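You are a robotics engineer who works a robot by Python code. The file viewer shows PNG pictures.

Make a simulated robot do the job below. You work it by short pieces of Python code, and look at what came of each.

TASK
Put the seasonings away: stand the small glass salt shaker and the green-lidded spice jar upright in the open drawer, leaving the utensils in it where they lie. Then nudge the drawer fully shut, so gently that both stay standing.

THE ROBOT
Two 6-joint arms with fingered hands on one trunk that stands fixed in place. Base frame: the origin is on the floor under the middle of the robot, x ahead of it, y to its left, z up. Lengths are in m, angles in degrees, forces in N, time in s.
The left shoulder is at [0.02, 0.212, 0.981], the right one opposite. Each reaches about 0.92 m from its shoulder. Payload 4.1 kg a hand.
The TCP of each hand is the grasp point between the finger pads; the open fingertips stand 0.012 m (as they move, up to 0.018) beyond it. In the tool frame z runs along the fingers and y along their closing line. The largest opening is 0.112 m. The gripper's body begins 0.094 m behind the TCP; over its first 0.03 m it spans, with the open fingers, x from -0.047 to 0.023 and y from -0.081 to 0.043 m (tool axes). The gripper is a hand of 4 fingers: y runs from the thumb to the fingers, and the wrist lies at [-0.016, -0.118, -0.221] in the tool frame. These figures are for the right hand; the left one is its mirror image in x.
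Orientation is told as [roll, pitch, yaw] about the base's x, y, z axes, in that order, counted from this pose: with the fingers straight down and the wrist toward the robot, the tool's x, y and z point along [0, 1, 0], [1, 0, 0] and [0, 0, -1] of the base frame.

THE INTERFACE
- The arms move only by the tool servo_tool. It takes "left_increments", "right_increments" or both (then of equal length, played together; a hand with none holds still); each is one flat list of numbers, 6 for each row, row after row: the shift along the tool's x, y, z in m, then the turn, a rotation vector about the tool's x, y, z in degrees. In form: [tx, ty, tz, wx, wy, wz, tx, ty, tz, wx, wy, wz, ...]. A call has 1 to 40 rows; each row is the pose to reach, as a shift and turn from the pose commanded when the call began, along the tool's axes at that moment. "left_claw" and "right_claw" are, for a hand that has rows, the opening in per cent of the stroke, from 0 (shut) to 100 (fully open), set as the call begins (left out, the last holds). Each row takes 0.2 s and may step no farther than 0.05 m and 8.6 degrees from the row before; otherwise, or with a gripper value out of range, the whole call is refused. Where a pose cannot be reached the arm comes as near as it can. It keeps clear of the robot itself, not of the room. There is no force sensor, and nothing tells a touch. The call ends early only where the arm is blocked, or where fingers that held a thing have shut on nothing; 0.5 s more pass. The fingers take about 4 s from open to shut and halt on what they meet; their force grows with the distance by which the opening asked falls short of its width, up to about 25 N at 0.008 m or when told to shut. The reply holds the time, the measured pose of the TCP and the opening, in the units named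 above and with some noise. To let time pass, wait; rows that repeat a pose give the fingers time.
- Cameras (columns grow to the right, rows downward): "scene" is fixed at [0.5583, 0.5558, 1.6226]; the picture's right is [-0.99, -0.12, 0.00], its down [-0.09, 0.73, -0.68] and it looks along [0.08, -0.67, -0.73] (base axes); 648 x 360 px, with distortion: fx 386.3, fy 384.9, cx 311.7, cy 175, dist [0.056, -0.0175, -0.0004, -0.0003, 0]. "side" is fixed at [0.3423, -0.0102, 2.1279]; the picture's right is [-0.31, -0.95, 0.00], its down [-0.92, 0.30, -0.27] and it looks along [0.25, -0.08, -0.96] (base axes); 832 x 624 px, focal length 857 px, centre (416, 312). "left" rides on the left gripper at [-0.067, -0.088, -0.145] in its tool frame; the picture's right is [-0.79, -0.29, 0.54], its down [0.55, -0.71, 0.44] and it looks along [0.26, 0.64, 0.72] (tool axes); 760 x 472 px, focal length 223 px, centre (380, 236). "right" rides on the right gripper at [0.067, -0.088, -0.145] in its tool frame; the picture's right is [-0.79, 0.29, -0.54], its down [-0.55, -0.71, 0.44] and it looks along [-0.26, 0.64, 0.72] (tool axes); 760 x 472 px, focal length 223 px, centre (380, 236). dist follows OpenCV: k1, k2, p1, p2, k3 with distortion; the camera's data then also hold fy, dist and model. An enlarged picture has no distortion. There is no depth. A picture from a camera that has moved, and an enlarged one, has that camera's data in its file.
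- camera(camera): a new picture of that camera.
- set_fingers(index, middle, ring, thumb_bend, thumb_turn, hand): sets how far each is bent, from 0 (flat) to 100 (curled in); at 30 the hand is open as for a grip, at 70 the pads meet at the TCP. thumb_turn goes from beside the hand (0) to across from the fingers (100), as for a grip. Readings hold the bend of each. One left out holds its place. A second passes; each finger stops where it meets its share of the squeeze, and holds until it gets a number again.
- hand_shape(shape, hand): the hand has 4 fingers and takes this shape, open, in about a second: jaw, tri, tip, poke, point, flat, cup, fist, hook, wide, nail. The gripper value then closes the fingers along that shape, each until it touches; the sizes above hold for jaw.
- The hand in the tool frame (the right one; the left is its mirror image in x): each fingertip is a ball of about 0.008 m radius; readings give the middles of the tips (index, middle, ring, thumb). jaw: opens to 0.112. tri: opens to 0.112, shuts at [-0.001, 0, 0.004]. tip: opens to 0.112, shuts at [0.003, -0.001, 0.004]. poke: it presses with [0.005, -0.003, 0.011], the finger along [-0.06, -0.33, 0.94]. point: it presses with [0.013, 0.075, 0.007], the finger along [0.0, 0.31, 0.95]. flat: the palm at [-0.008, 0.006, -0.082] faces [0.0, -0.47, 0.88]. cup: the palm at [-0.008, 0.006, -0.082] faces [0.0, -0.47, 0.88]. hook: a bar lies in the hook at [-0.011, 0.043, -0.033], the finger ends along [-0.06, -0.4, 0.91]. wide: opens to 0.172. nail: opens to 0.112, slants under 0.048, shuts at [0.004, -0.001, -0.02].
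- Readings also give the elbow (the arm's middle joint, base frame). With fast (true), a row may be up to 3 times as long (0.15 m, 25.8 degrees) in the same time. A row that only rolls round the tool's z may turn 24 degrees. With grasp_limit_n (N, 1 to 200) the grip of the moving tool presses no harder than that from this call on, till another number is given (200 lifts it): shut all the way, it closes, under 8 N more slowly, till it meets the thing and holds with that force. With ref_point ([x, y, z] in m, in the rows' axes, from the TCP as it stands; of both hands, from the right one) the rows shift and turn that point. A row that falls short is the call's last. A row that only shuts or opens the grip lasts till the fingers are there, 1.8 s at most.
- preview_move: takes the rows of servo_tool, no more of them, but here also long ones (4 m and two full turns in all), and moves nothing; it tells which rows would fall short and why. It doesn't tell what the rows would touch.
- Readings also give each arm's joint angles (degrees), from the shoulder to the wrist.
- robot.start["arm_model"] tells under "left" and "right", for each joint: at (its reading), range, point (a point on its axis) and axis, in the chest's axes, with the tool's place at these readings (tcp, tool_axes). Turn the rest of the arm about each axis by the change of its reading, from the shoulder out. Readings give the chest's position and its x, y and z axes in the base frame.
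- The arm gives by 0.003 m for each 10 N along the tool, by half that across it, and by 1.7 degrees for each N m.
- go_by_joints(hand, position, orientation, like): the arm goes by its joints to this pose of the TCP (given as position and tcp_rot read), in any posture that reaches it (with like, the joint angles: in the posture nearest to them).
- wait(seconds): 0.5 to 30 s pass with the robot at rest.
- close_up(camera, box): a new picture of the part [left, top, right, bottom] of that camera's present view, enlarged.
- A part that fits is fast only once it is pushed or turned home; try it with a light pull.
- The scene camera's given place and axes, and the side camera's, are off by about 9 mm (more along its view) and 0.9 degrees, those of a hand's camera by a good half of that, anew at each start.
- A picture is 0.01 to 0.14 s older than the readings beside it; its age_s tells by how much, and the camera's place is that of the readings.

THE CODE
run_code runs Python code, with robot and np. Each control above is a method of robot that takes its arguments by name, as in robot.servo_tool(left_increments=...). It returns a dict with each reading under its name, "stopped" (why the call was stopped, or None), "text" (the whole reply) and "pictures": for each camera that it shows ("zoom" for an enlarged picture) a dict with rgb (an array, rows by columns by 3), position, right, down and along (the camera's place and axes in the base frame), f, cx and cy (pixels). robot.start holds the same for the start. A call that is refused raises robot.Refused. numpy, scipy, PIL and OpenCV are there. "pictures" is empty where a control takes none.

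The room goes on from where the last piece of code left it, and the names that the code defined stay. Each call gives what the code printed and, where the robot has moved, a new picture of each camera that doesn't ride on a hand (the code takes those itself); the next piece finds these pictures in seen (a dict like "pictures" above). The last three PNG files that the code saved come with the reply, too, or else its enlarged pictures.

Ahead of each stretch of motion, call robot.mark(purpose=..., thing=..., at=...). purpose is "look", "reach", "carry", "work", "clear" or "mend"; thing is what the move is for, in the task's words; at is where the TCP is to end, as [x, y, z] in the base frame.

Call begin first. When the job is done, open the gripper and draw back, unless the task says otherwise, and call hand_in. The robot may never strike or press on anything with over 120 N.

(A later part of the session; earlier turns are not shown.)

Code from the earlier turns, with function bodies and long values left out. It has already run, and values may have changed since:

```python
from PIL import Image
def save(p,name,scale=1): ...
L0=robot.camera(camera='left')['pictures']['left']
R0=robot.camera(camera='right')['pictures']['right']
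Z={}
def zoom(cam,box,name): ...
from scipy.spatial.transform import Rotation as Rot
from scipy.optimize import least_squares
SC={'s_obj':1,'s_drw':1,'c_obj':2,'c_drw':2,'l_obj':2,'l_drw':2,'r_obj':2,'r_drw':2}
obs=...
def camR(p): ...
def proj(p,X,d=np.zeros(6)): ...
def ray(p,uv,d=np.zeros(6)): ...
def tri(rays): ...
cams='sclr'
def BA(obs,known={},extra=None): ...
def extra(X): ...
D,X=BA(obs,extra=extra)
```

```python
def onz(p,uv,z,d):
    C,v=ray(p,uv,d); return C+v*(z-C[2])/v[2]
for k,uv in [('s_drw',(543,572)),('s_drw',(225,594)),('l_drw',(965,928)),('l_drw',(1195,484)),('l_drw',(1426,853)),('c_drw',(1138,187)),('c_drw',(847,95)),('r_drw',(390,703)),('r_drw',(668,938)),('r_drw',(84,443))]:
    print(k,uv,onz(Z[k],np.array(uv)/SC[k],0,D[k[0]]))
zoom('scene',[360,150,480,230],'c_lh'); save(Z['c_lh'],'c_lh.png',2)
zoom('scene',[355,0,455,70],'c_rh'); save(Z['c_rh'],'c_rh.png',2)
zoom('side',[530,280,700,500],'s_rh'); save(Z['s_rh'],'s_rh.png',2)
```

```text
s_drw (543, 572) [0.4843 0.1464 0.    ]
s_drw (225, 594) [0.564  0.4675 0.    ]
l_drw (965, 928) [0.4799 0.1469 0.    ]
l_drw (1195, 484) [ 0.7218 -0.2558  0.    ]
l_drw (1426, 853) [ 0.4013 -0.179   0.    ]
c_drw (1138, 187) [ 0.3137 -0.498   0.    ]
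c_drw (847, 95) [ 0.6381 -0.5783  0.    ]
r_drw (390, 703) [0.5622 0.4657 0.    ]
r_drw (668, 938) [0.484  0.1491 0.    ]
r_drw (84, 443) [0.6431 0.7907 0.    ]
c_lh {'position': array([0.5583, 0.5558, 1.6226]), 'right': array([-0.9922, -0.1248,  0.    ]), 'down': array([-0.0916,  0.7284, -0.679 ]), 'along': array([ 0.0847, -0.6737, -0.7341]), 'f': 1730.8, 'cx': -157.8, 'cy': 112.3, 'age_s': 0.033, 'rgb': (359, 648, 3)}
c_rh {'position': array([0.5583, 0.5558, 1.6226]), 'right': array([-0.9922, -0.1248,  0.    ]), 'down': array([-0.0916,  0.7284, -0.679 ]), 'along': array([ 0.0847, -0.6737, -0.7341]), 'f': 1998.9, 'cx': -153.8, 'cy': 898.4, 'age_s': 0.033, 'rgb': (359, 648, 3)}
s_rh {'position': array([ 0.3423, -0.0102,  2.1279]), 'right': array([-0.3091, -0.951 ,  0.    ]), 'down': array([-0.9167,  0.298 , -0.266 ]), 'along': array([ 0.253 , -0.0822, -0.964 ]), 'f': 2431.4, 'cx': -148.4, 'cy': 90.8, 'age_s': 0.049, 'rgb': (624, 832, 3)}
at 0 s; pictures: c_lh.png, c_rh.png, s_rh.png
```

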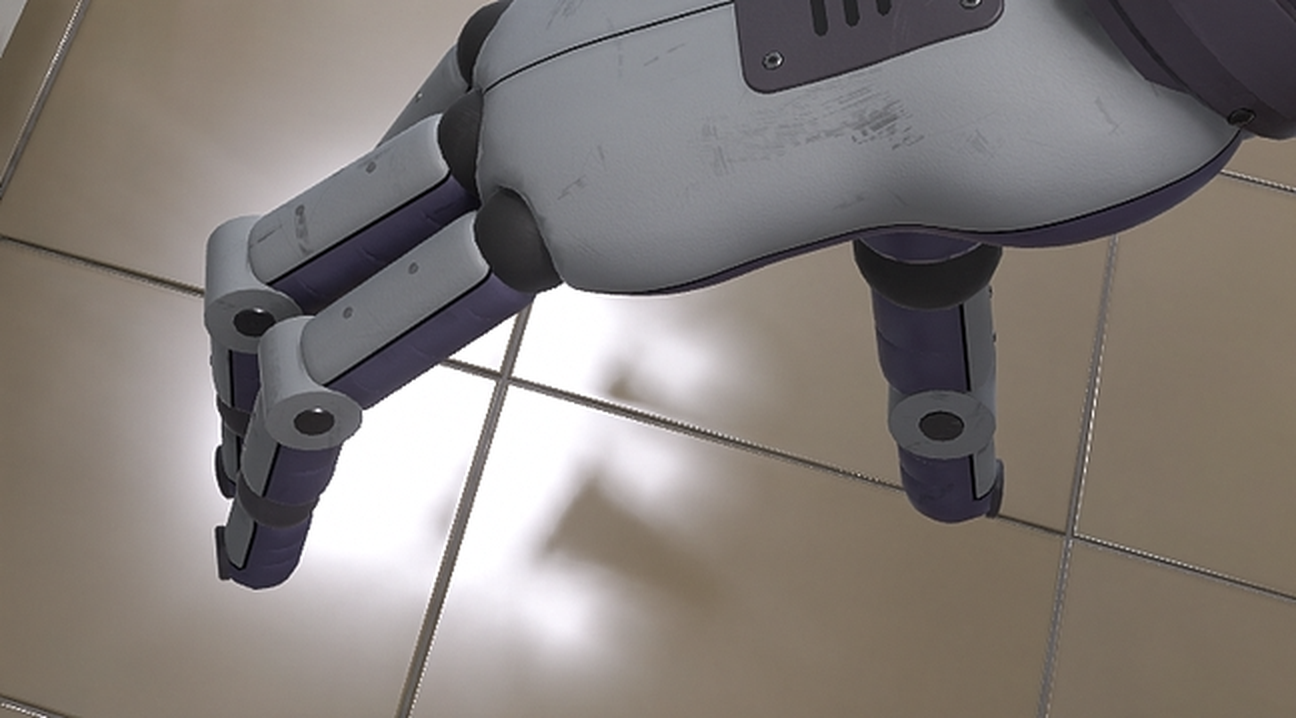

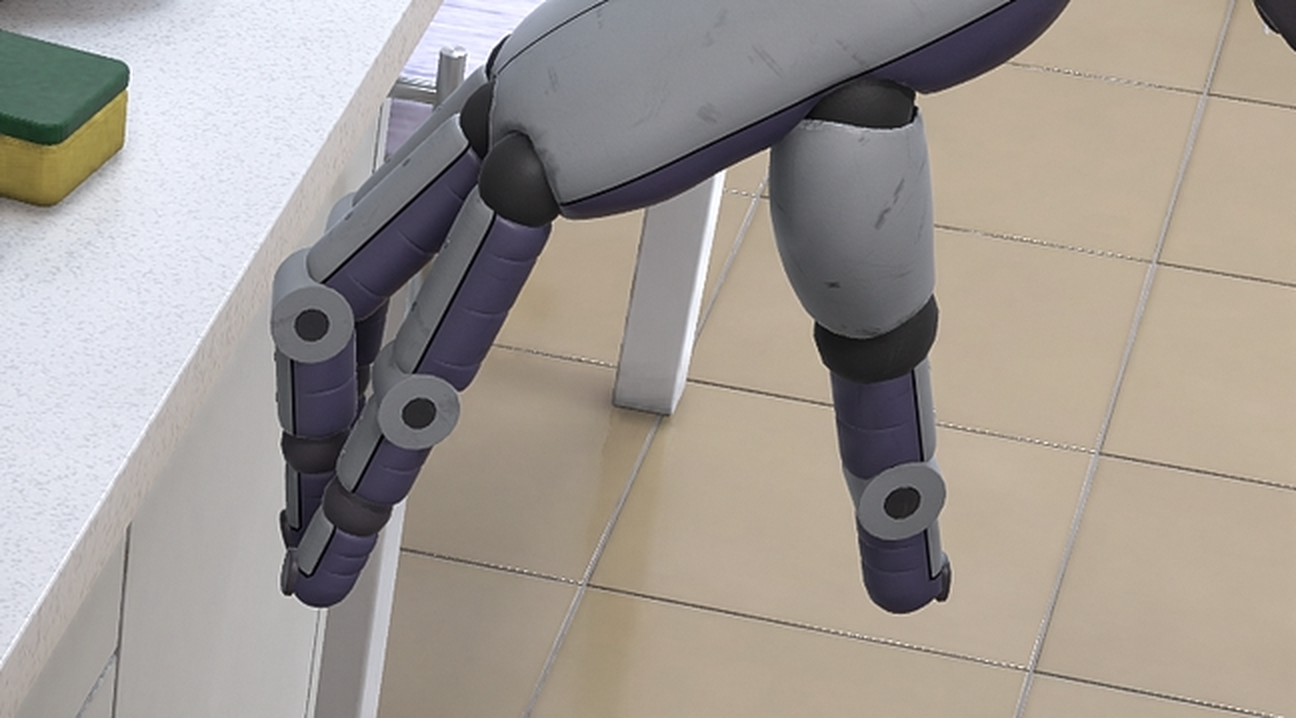

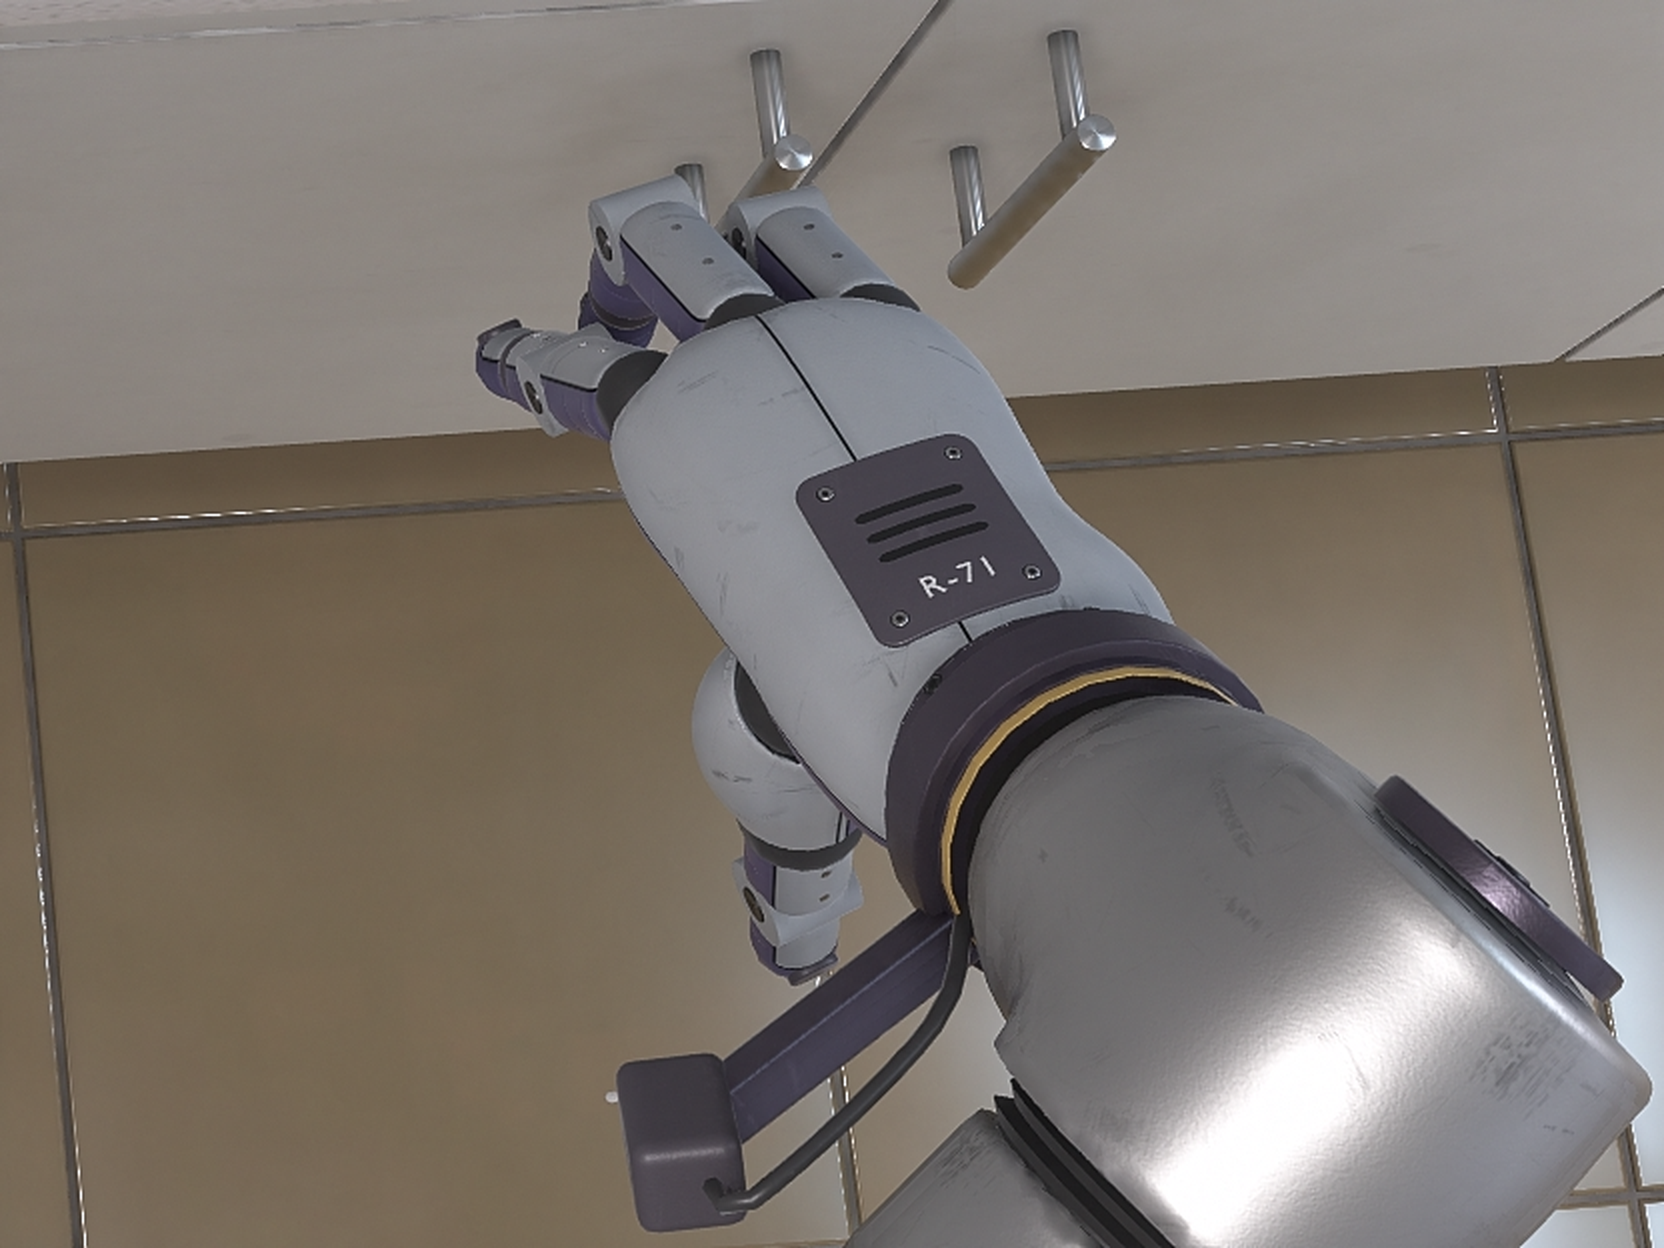

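```python
R0m=np.array([[0,1,0],[1,0,0],[0,0,-1]],float).T
def rot2R(r): return Rot.from_euler('xyz',r,degrees=True).as_matrix()@R0m
def R2rot(R): return Rot.from_matrix(R@R0m.T).as_euler('xyz',degrees=True)
def tips(st,h): return np.array(st[h+'_position'])+np.array(st[h+'_fingertips'])@rot2R(st[h+'_tcp_rot']).T
S0=robot.start
zoom('left',[290,190,450,410],'l_tip'); save(Z['l_tip'],'l_tip.png',2)
zoom('right',[310,190,470,410],'r_tip'); save(Z['r_tip'],'r_tip.png',2)
for k,h in [('c_lh','left'),('c_rh','right'),('s_rh','right'),('l_tip','left'),('r_tip','right')]:
    SC[k]=2
    print(k,proj(Z[k],tips(S0,h),D[k[0]])*2)
print(proj(Z['s_drw'],tips(S0,'left'),D['s']))
```

```text
l_tip {'position': array([0.3558, 0.0761, 1.2575]), 'right': array([-0.2869, -0.7914, -0.5399]), 'down': array([-0.7116,  0.5533, -0.433 ]), 'along': array([ 0.6413,  0.26  , -0.7219]), 'f': 478.8, 'cx': 401.5, 'cy': 98.7, 'age_s': 0.024, 'rgb': (472, 760, 3)}
r_tip {'position': array([ 0.3707, -0.1799,  1.2988]), 'right': array([ 0.2853, -0.7936,  0.5375]), 'down': array([-0.7111, -0.5512, -0.4365]), 'along': array([ 0.6427, -0.2576, -0.7215]), 'f': 478.8, 'cx': 358.5, 'cy': 98.7, 'age_s': 0.048, 'rgb': (472, 760, 3)}
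c_lh [[255.6513 375.5607]
 [247.0803 469.2582]
 [246.059  551.5773]
 [939.7994 479.9349]]
c_rh [[315.8482 564.8571]
 [313.372  512.827 ]
 [318.1934 437.418 ]
 [901.4776 565.5234]]
s_rh [[517.4422 342.033 ]
 [623.1681 304.6024]
 [735.7605 263.5629]
 [804.2821 915.5202]]
l_tip [[773.9687 149.3073]
 [694.1895 203.1819]
 [607.3055 248.2049]
 [945.0449 808.8055]]
r_tip [[725.2422 144.0047]
 [799.7856 198.2123]
 [885.7675 241.65  ]
 [566.0713 743.0047]]
[[361.2907 433.6271]
 [316.6777 445.4556]
 [270.9254 457.9478]
 [405.1066 690.0452]]
at 0 s; pictures: l_tip.png, r_tip.png
```

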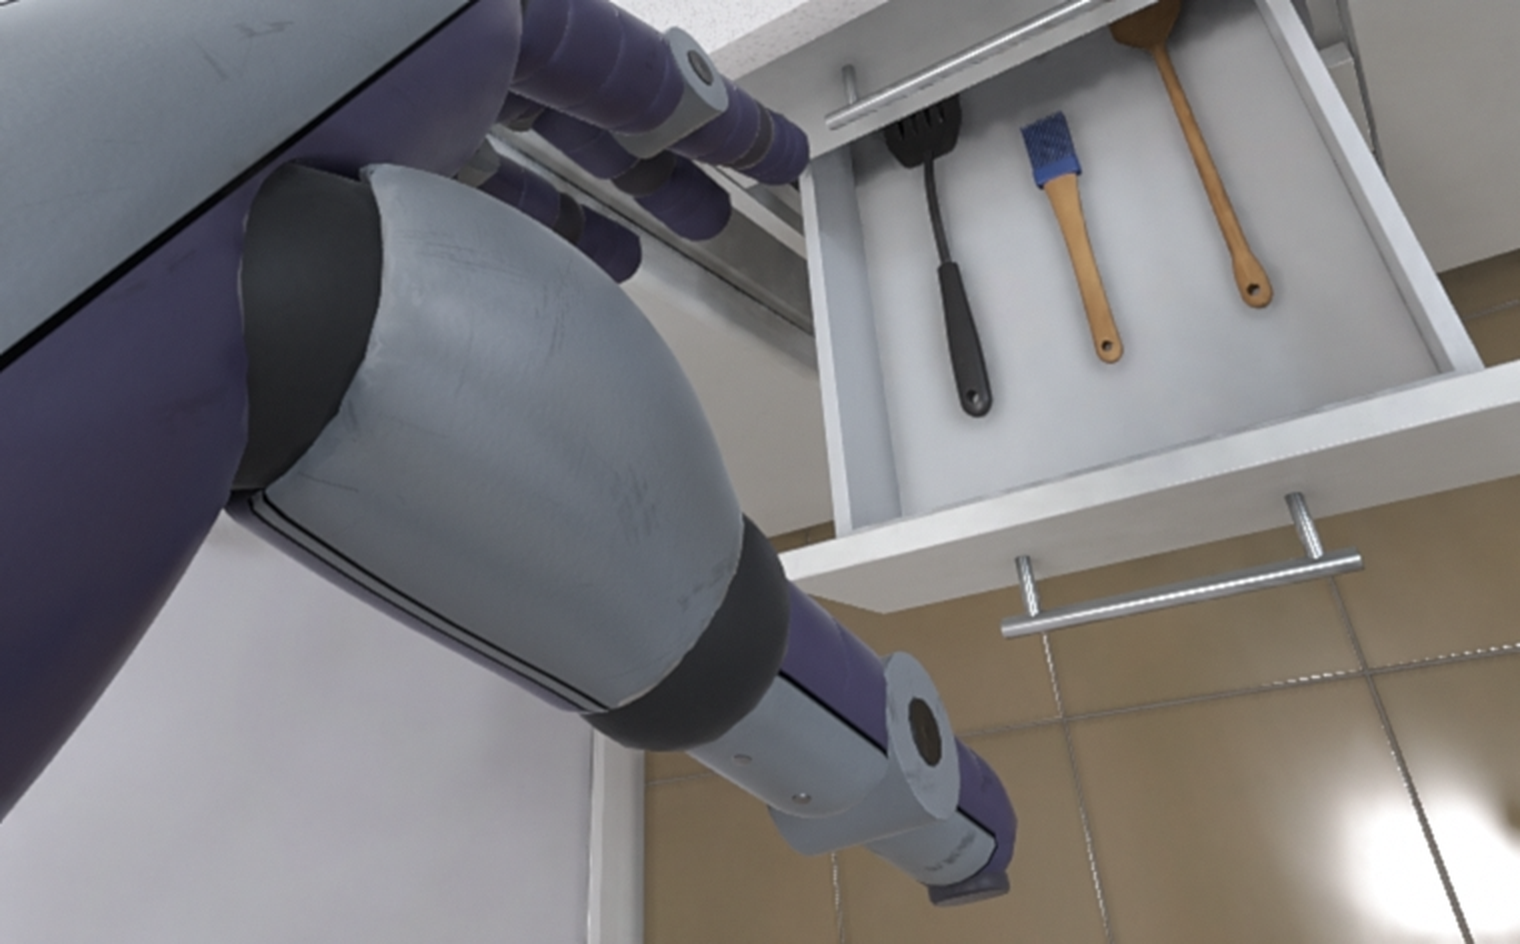

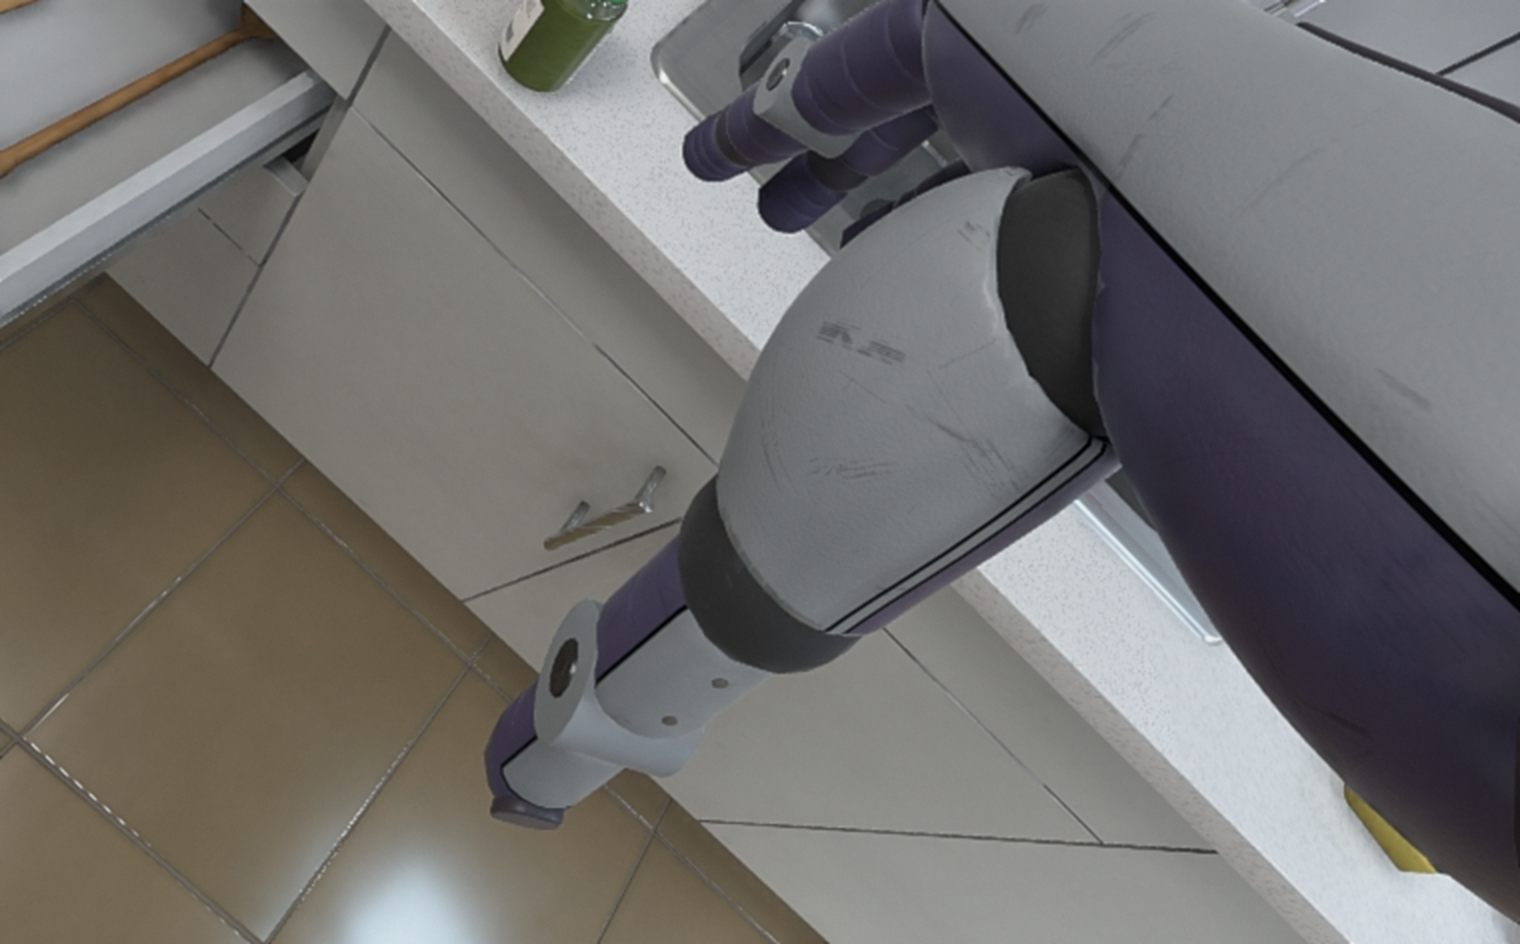

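```python
obs.update({'t1':{'s_drw':(543,572),'l_drw':(965,928),'r_drw':(668,938)},
't2':{'s_drw':(225,594),'r_drw':(390,703),'l_tip':(1062,718)},
't3':{'l_drw':(1195,484),'s_rh':(15,535),'r_tip':(277,487)},
't4':{'l_drw':(1426,853),'r_tip':(18,739),'c_lh':(507,378)},
't5':{'c_drw':(847,95),'r_tip':(470,667)},
'Li':{'l_tip':(773,150)},'Lm':{'l_tip':(693,205)},'Lr':{'l_tip':(608,250)},'Lt':{'l_tip':(955,818)},
'Ri':{'r_tip':(717,147)},'Rm':{'r_tip':(793,198)},'Rt':{'r_tip':(545,752)},
'cLr':{'c_lh':(263,551)},'cLt':{'c_lh':(946,477)},'cRi':{'c_rh':(325,573)},'cRt':{'c_rh':(901,573)},
'sRi':{'s_rh':(510,362)},'sRt':{'s_rh':(795,935)},'sLi':{'s_drw':(364,441)},
'dh1':{'s_rh':(793,152),'c_obj':(1075,318)},'dh2':{'s_rh':(1096,132),'c_obj':(1132,215)}})
tl,tr=tips(S0,'left'),tips(S0,'right')
known={n:(P,np.ones(3)*.0015) for n,P in dict(Li=tl[0],Lm=tl[1],Lr=tl[2],Lt=tl[3],Ri=tr[0],Rm=tr[1],Rt=tr[3],cLr=tl[2],cLt=tl[3],cRi=tr[0],cRt=tr[3],sRi=tr[0],sRt=tr[3],sLi=tl[0]).items()}
def extra2(X): return extra(X)+[X[t][2]/.002 for t in ['t1','t2','t3','t4','t5']]
D,X=BA(obs,known,extra2)
```

```text
s [-1.498  -0.8089  4.098 ] [ 0.4924 -0.4492  0.0632]
c [  1.5863   0.2899 -12.2609] [-1.1852 -0.5355  0.287 ]
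l [-0.2479  2.3285  6.9643] [0.5528 0.1927 0.0501]
r [ 6.2529 -1.3995 -5.2939] [-0.0369  0.3971 -0.2294]
salt_top [ 0.8291 -0.0407  0.9939] [1.4171 1.0154 1.546 ] [1.0, 2.4, 1.2, 0.4]
jar_top [ 0.731  -0.1997  1.0096] [1.1481 0.9883 1.4055] [0.7, 0.3, 0.6, 1.7]
h_spoon [0.6315 0.0383 0.6247] [1.8027 1.3172 2.99  ] [0.7, 0.6, 0.4, 0.8]
h_brush [0.6508 0.1364 0.623 ] [1.8756 1.3899 2.8498] [0.6, 0.5, 0.6, 0.4]
h_spat [0.6669 0.2359 0.6276] [1.9615 1.5387 2.8449] [1.1, 1.1, 0.9, 1.0]
f_TRo [ 0.4742 -0.0442  0.7244] [1.3698 1.105  2.5915] [0.6, 1.0, 0.6, 1.8]
f_TRi [ 0.4902 -0.048   0.7249] [1.3102 1.0744 2.1993] [0.8, 1.1, 0.4, 0.9]
f_BRo [ 0.4737 -0.0442  0.5824] [1.5019 1.196  2.8674] [1.1, 0.7, 0.3]
f_TLi [0.5969 0.374  0.7249] [1.8379 1.7911 2.2002] [0.4, 0.3]
f_BLo [0.5806 0.3781 0.5824] [2.0507 2.0205 2.8526] [0.2, 0.4, 0.4]
hd_R [0.465  0.0795 0.6545] [1.5211 1.1931 2.6533] [0.5, 1.4, 1.4, 1.3]
hd_L [0.5135 0.2741 0.6545] [1.8464 1.8755 2.6851] [1.2, 1.2]
th_R [0.7558 0.0061 0.8013] [1.5933 1.1744 1.9235] [1.0, 1.1, 0.5, 0.6]
th_L [0.8061 0.2001 0.8013] [1.8159 1.3461 1.9221] [0.1, 0.5, 0.1, 0.4]
in_TR [ 0.5127 -0.0096  0.6942] [1.4447 1.1525 2.346 ] [0.2, 0.4, 0.3]
in_TL [0.5992 0.329  0.6942] [1.8447 1.7497 2.3488] [0.4, 0.4]
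top_BR [ 0.764  -0.1174  0.7315] [2.934  1.5629 3.7752] [0.2, 0.2]
t1 [ 0.4879  0.1416 -0.0001] [3.1312 2.6063 1.9772] [0.7, 1.8, 0.7]
t2 [ 0.5696  0.4632 -0.0011] [3.3854 3.0044 2.0793] [0.8, 2.6, 1.0]
t3 [ 0.7271 -0.2621 -0.0002] [3.2491 2.7546 1.9816] [0.7, 0.7, 1.0]
t4 [ 0.4017 -0.1877  0.0084] [3.4421 3.4833 6.77  ] [6.0, 2.5, 487.8]
t5 [ 0.6491 -0.5794 -0.0016] [4.719  4.9041 2.2155] [4.6, 4.5]
Li [0.5033 0.1315 1.1091] [1.1764 0.8118 1.1658] [0.1]
Lm [0.5044 0.1543 1.1089] [1.1605 0.8779 1.1471] [0.1]
Lr [0.5046 0.1764 1.113 ] [1.1472 0.9504 1.1224] [0.1]
Lt [0.3772 0.1421 1.1114] [0.792  0.9161 1.3973] [0.0]
Ri [ 0.5221 -0.2349  1.1515] [1.197  0.8888 1.198 ] [0.3]
Rm [ 0.5236 -0.2579  1.1509] [1.1859 0.9364 1.2052] [0.3]
Rt [ 0.3962 -0.2462  1.1535] [0.8971 0.9224 1.4111] [0.1]
cLr [0.5035 0.1762 1.1136] [0.9227 1.1869 1.3438] [0.2]
cLt [0.3765 0.1421 1.1116] [0.9255 1.1862 1.2948] [0.1]
cRi [ 0.5225 -0.2327  1.1503] [0.8947 1.4098 1.1329] [0.2]
cRt [ 0.3973 -0.2452  1.1512] [0.9628 1.4561 1.2495] [0.4]
sRi [ 0.5227 -0.2334  1.1514] [0.8093 0.8282 1.4563] [0.0]
sRt [ 0.3952 -0.2456  1.1532] [0.8272 0.8557 1.4709] [0.1]
sLi [0.5036 0.1309 1.1089] [0.8932 0.8841 1.4801] [0.1]
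dh1 [ 0.6442 -0.4476  0.6828] [1.8527 2.3034 3.9773] [0.3, 0.5]
dh2 [ 0.6214 -0.5393  0.6807] [1.9142 2.7192 4.3338] [0.0, 0.0]
at 0 s; pictures: none, as the robot has not moved
```

```python
del obs['t4']['c_lh']
D,X=BA(obs,known,extra2)
eL=X['f_TLi']-X['f_TRi'];eL[2]=0;eL/=np.linalg.norm(eL); eI=np.array([eL[1],-eL[0],0]); print(eL,eI,np.degrees(np.arctan2(eI[1],eI[0])))
O=(X['f_TLi']+X['f_TRi'])/2;O[2]=0
def toD(P): P=np.array(P)-O; return np.array([P@eI,P@eL,P[...,2]]).T
def frD(q): q=np.array(q,float); return O+q@np.array([eI,eL,[0,0,1]])
for n in list(X)[:17]: print(n,toD(X[n]))
```

```text
s [ 1.9721 -1.735   8.3267] [ 0.3621 -0.6427 -0.0323]
c [-3.6489  7.9002 -9.1737] [-0.6628 -0.1053 -0.0331]
l [0.9479 0.8988 4.6864] [ 0.3601 -0.0564  0.0678]
r [ 6.0952 -1.5553 -7.0177] [ 0.051   0.2328 -0.1767]
salt_top [ 0.8257 -0.0393  0.9965] [1.2793 0.9634 1.3987] [0.7, 1.1, 0.8, 0.4]
jar_top [ 0.7285 -0.1977  1.0118] [1.0926 0.9232 1.3103] [0.6, 1.1, 0.5, 1.5]
h_spoon [0.6273 0.0395 0.6346] [1.6458 1.256  2.5326] [0.2, 0.4, 0.2, 0.5]
h_brush [0.6463 0.1366 0.6327] [1.6986 1.3254 2.4293] [0.1, 0.2, 0.2, 0.2]
h_spat [0.6621 0.2351 0.6372] [1.7604 1.4406 2.3811] [0.4, 0.5, 0.6, 0.6]
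f_TRo [ 0.4722 -0.0426  0.7324] [1.2907 1.0593 2.2137] [0.4, 0.5, 0.5, 1.5]
f_TRi [ 0.488  -0.0464  0.7323] [1.2322 1.0315 1.886 ] [0.9, 0.5, 0.4, 0.5]
f_BRo [ 0.4717 -0.0425  0.5902] [1.4172 1.1501 2.5945] [1.2, 0.2, 0.4]
f_TLi [0.5932 0.3725 0.7323] [1.6797 1.7175 1.8926] [0.2, 0.3]
f_BLo [0.577  0.3772 0.5902] [1.8891 1.946  2.5784] [0.2, 0.5, 0.7]
hd_R [0.4627 0.0798 0.6635] [1.4189 1.1449 2.3236] [0.2, 1.4, 1.4, 0.9]
hd_L [0.5102 0.2725 0.6635] [1.7119 1.8107 2.36  ] [1.1, 1.2]
th_R [0.7517 0.0075 0.8068] [1.4468 1.1219 1.7198] [0.9, 0.7, 0.8, 0.6]
th_L [0.8013 0.2003 0.8068] [1.6334 1.296  1.7169] [0.3, 0.4, 0.1, 0.1]
in_TR [ 0.5101 -0.0086  0.7022] [1.3524 1.1119 2.0313] [0.3, 0.2, 0.3]
in_TL [0.5955 0.3277 0.7022] [1.687  1.6744 2.038 ] [0.2, 0.2]
top_BR [ 0.7608 -0.1148  0.7357] [2.8576 1.4863 3.6563] [0.1, 0.2]
t1 [0.4857 0.1454 0.0003] [2.9983 2.5308 1.9831] [0.5, 1.2, 1.4]
t2 [ 0.5664  0.4669 -0.0005] [3.1933 2.9024 1.9758] [0.2, 1.1, 1.4]
t3 [ 0.7254 -0.2572  0.0001] [3.1422 2.6363 1.9757] [0.5, 0.4, 0.7]
t4 [ 0.404  -0.1796  0.0003] [3.0466 2.6662 1.9871] [1.0, 1.0]
t5 [ 0.6418 -0.5819 -0.0002] [3.6034 3.5234 1.9811] [0.3, 0.3]
Li [0.5038 0.1309 1.1093] [1.1878 0.8045 1.1786] [0.1]
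Lm [0.5048 0.154  1.1091] [1.1619 0.876  1.1544] [0.1]
Lr [0.5051 0.1763 1.1134] [1.1434 0.9535 1.1185] [0.1]
Lt [0.3765 0.1414 1.111 ] [0.7727 0.9309 1.4147] [0.1]
Ri [ 0.5223 -0.234   1.1514] [1.1837 0.8455 1.1878] [0.1]
Rm [ 0.5238 -0.2572  1.1508] [1.1794 0.8978 1.1876] [0.1]
Rt [ 0.3955 -0.2457  1.1531] [0.8759 0.9069 1.4129] [0.1]
cLr [0.5039 0.1769 1.113 ] [0.8901 1.1819 1.3248] [0.1]
cLt [0.3771 0.1422 1.1113] [0.9021 1.1821 1.2796] [0.1]
cRi [ 0.5226 -0.2333  1.1513] [0.8881 1.3567 1.0402] [0.0]
cRt [ 0.3973 -0.2461  1.153 ] [0.9532 1.3591 1.0568] [0.2]
sRi [ 0.5221 -0.2326  1.1512] [0.8041 0.8214 1.4648] [0.2]
sRt [ 0.3952 -0.2451  1.1531] [0.8194 0.8575 1.4789] [0.2]
sLi [0.5024 0.1304 1.1086] [0.8781 0.8715 1.4835] [0.2]
dh1 [ 0.6398 -0.4397  0.6976] [1.7074 1.9919 3.1887] [0.0, 0.0]
dh2 [ 0.6172 -0.5294  0.6974] [1.7865 2.3064 3.4432] [0.3, 0.5]
[0.2435 0.9699 0.    ] [ 0.9699 -0.2435  0.    ] -14.09424292472272
salt_top [ 0.3257 -0.1268  0.9965]
jar_top [ 0.2701 -0.3041  1.0118]
h_spoon [ 0.1142 -0.0987  0.6346]
h_brush [0.1089 0.0001 0.6327]
h_spat [0.1003 0.0995 0.6372]
f_TRo [-0.0164 -0.2161  0.7324]
f_TRi [-0.     -0.2159  0.7323]
f_BRo [-0.0168 -0.2161  0.5902]
f_TLi [-0.      0.2159  0.7323]
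f_BLo [-0.0169  0.2166  0.5902]
hd_R [-0.0553 -0.0997  0.6635]
hd_L [-0.0561  0.0988  0.6635]
th_R [ 0.2426 -0.0994  0.8068]
th_L [0.2437 0.0996 0.8068]
in_TR [ 0.0122 -0.1738  0.7022]
in_TL [0.0131 0.1731 0.7022]
top_BR [ 0.2812 -0.2158  0.7357]
at 0 s; pictures: none, as the robot has not moved
```

```python
import cv2
def T(o): 
    P,e=tri([ray(Z[k],np.array(uv)/SC[k],D[k[0]]) for k,uv in o.items()]); return P,toD(P),np.array(e)*1000
Z['s_full']=S0['pictures']['side'];SC['s_full']=1
Z['r_full']=R0;SC['r_full']=1.5;Z['l_full']=L0;SC['l_full']=1.5
print('counter corner',T({'c_drw':(192,584),'s_full':(99.5,302),'r_full':(205,25)}))
def onvert(k,uv,xy):
    C,v=ray(Z[k],np.array(uv)/SC[k],D[k[0]]); t=((xy[:2]-C[:2])@v[:2])/(v[:2]@v[:2]); return C+t*v
print('floor',toD(onvert('c_drw',(970,274),X['in_TR'])),toD(onvert('r_drw',(318,341),X['in_TL'])))
def onplaneD(k,uv,ax,val):
    C,v=ray(Z[k],np.array(uv)/SC[k],D[k[0]]); c=toD(C);w=toD(C+v)-c; return c+w*(val-c[ax])/w[ax]
print(onplaneD('c_drw',(970,274),1,-.1738),onplaneD('c_drw',(570,140),1,-.1738),onplaneD('r_drw',(318,341),1,.1735),onplaneD('r_drw',(905,198),1,.1735))
def circ(c,z,r): 
    a=np.linspace(0,2*np.pi,60); return np.c_[c[0]+r*np.cos(a),c[1]+r*np.sin(a),z+0*a]
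def overlay(k,curves,name,sc=2,crop=None):
    im=cv2.resize(Z[k]['rgb'].astype(np.uint8),None,fx=sc,fy=sc,interpolation=cv2.INTER_CUBIC)
    for c in curves:
        uv=proj(Z[k],c,D[k[0]])*sc; cv2.polylines(im,[np.round(np.atleast_2d(uv)*16).astype(np.int32)],False,(255,0,0),1,cv2.LINE_AA,4)
    Image.fromarray(im).save(name)
zc=0.912
s,j=X['salt_top'],X['jar_top']
cur=[circ(s,zc,.019),circ(s,.988,.0158),circ(s,.975,.0158),circ(j,zc,.021),circ(j,1.011,.019),circ(j,.992,.019),circ(j,.98,.021)]
for k in ['l_obj','r_obj','c_obj']: overlay(k,cur,'o_'+k+'.png')
```

```text
counter corner (array([0.8344, 0.3352, 0.9098]), array([0.243 , 0.2385, 0.9098]), array([0.2701, 0.3842, 0.2385]))
floor [ 0.0201 -0.1725  0.6265] [0.0251 0.1707 0.6282]
[ 0.0203 -0.1738  0.6241] [ 0.3055 -0.1738  0.6224] [0.0257 0.1735 0.6248] [0.3431 0.1735 0.6231]
at 0 s; pictures: o_l_obj.png, o_r_obj.png, o_c_obj.png
```

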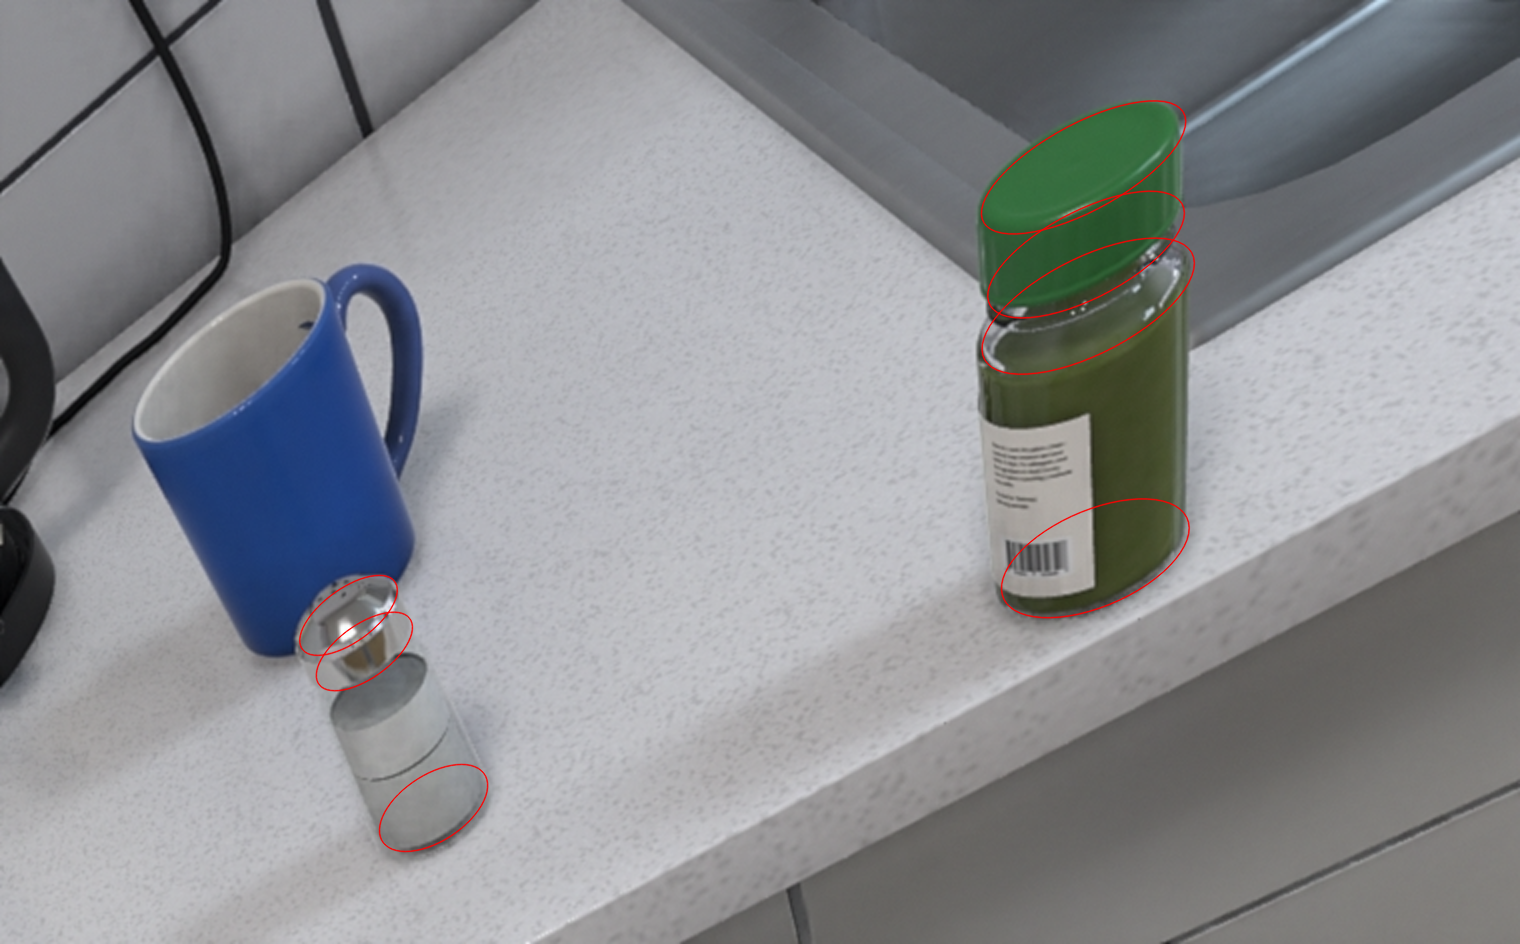

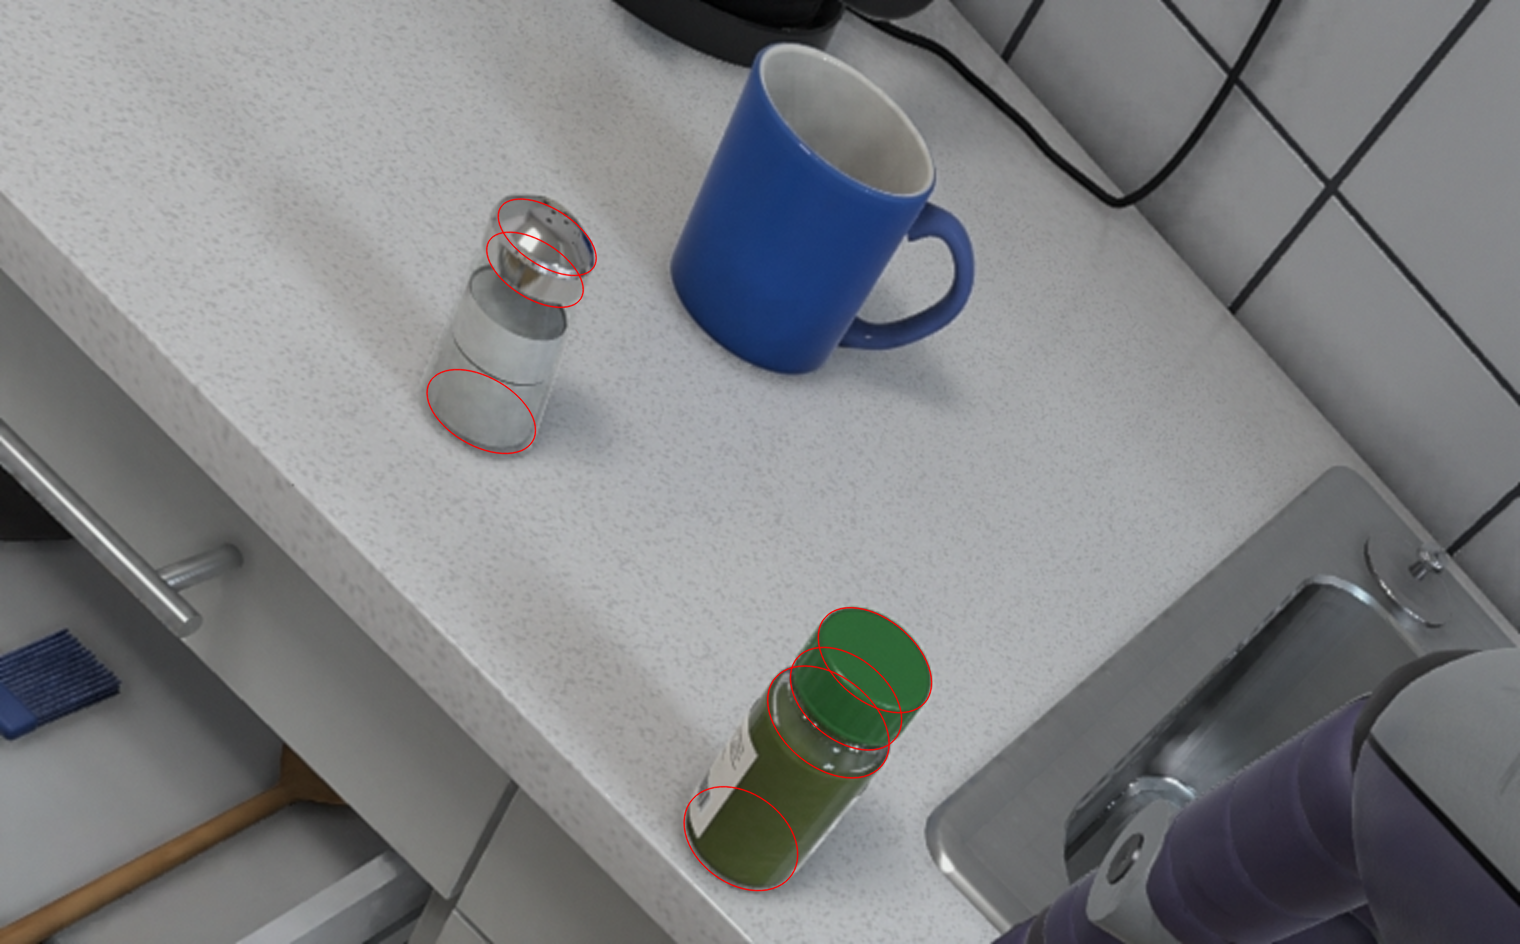

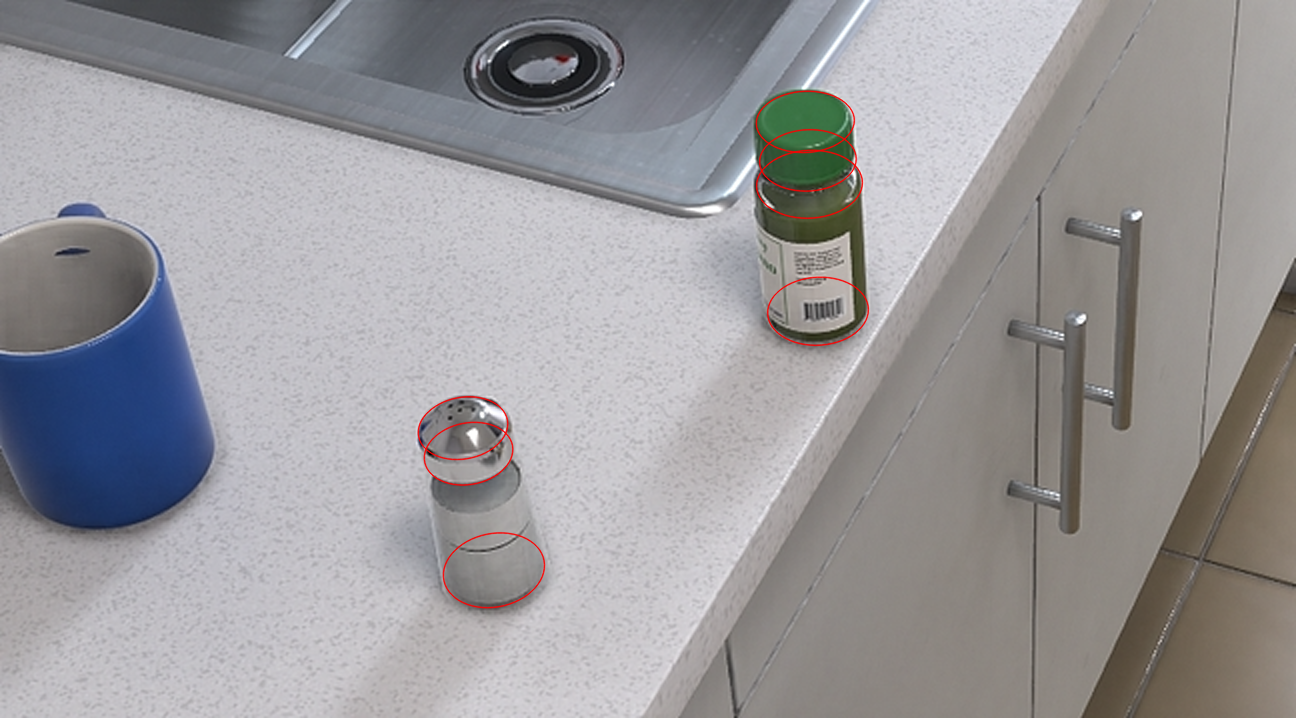

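```python
AM=S0['arm_model'];CH=np.array([0,0,0.981])
def FK(h,q,frames=False):
    m=AM[h];R=np.eye(3);t=np.zeros(3);F=[]
    for i in range(7):
        a=np.array(m['axis'][i],float)
        if np.linalg.norm(a)>0:
            a/=np.linalg.norm(a);p=np.array(m['point'][i]);Ri=Rot.from_rotvec(a*np.radians(q[i]-m['at'][i])).as_matrix()
            t=t+R@(p-Ri@p);R=R@Ri
        F.append((R@np.array(m['point'][i])+t+CH,R@a))
    P=R@np.array(m['tcp'])+t+CH;Rt=R@np.array(m['tool_axes']).T
    return (P,Rt,F) if frames else (P,Rt)
idx=[0,1,3,4,5,6]
def IK(h,P,R,q0,it=60):
    q=np.array(q0,float);rg=np.array(AM[h]['range'])
    for k in range(it):
        p,r,F=FK(h,q,True)
        e=np.r_[P-p,0.3*Rot.from_matrix(R@r.T).as_rotvec()]
        if np.linalg.norm(e)<1e-4:break
        J=np.array([np.r_[np.cross(F[i][1],p-F[i][0]),0.3*F[i][1]] for i in idx]).T
        dq=np.degrees(J.T@np.linalg.solve(J@J.T+1e-4*np.eye(6),e));dq*=min(1,15/np.abs(dq).max())
        q[idx]+=dq;q=np.clip(q,rg[:,0],rg[:,1])
    return q,np.linalg.norm(e)
def GR(h,yaw,phi,pitch=0):
    # phi: roll about the closing line so the index side rises; pitch: fingers forward
    s=1 if h=='right' else -1
    return Rot.from_euler('z',yaw,degrees=True).as_matrix()@Rot.from_euler('y',-pitch,degrees=True).as_matrix()@Rot.from_euler('x',s*phi,degrees=True).as_matrix()@R0m
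Ps=np.array([.8255,-.0385,.975]);Pj=np.array([.7285,-.1975,1.003])
for h in ['left','right']:
    sg=1 if h=='right' else -1
    for nm,P,phis in [('salt',Ps,[30,35,40,45,50,55,60,70]),('jar',Pj,[0,10,20,30,40])]:
        for phi in phis:
            out=[]
            for yaw in range(-70,31,10):
                q,e=IK(h,P,GR(h,sg*yaw,phi),AM[h]['at'])
                if e<5e-4: out.append((sg*yaw,int(q[3])))
            print(h,nm,phi,out)
zoom('right',[283,103,325,152],'r_salt'); save(Z['r_salt'],'r_salt.png',2)
zoom('left',[410,90,460,142],'l_salt'); save(Z['l_salt'],'l_salt.png',2)
```

```text
left salt 30 []
left salt 35 []
left salt 40 [(40, 30)]
left salt 45 [(50, 46), (40, 51), (30, 45)]
left salt 50 [(60, 48), (50, 57), (40, 60), (30, 57), (20, 31)]
left salt 55 [(70, 40), (60, 57), (50, 64), (40, 65), (30, 61)]
left salt 60 [(20, 59)]
left salt 70 [(20, 60), (10, 5)]
left jar 0 []
left jar 10 []
left jar 20 []
left jar 30 []
left jar 40 [(40, 43), (30, 51), (20, 50), (10, 38)]
right salt 30 []
right salt 35 [(-50, 34), (-40, 39), (-30, 29)]
right salt 40 [(-60, 43), (-50, 52), (-40, 54), (-30, 46)]
right salt 45 [(-70, 43), (-60, 57), (-50, 62), (-40, 63), (-30, 56), (-20, 32)]
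right salt 50 [(-70, 55), (-60, 65), (-50, 69), (-40, 69), (-30, 65), (-20, 37)]
right salt 55 [(-20, 39)]
right salt 60 [(-20, 39)]
right salt 70 [(-40, 58), (-30, 65), (-20, 39), (-10, 13)]
right jar 0 [(-40, 42), (-30, 51), (-20, 55), (-10, 55), (0, 52), (10, 46), (20, 36)]
right jar 10 [(-70, 25), (-60, 48), (-50, 57), (-40, 62), (-30, 63), (-20, 62), (-10, 57), (0, 49), (10, 37)]
right jar 20 [(-70, 63), (-60, 70), (-50, 74), (-40, 75), (-30, 73), (-20, 67), (-10, 58), (0, 46), (10, 26)]
right jar 30 [(-70, 80), (-60, 85), (-50, 87), (-40, 86), (-30, 82), (-20, 70), (-10, 58), (0, 42)]
right jar 40 [(-70, 93), (-60, 96), (-50, 96), (-40, 95), (-30, 90), (-20, 70), (-10, 56), (0, 40)]
r_salt {'position': array([ 0.3707, -0.1799,  1.2988]), 'right': array([ 0.2853, -0.7936,  0.5375]), 'down': array([-0.7111, -0.5512, -0.4365]), 'along': array([ 0.6427, -0.2576, -0.7215]), 'f': 2149.5, 'cx': 1112.1, 'cy': 1281.1, 'age_s': 0.048, 'rgb': (472, 760, 3)}
l_salt {'position': array([0.3558, 0.0761, 1.2575]), 'right': array([-0.2869, -0.7914, -0.5399]), 'down': array([-0.7116,  0.5533, -0.433 ]), 'along': array([ 0.6413,  0.26  , -0.7219]), 'f': 2025.5, 'cx': -119.2, 'cy': 1325.2, 'age_s': 0.024, 'rgb': (472, 760, 3)}
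at 0 s; pictures: r_salt.png, l_salt.png
```

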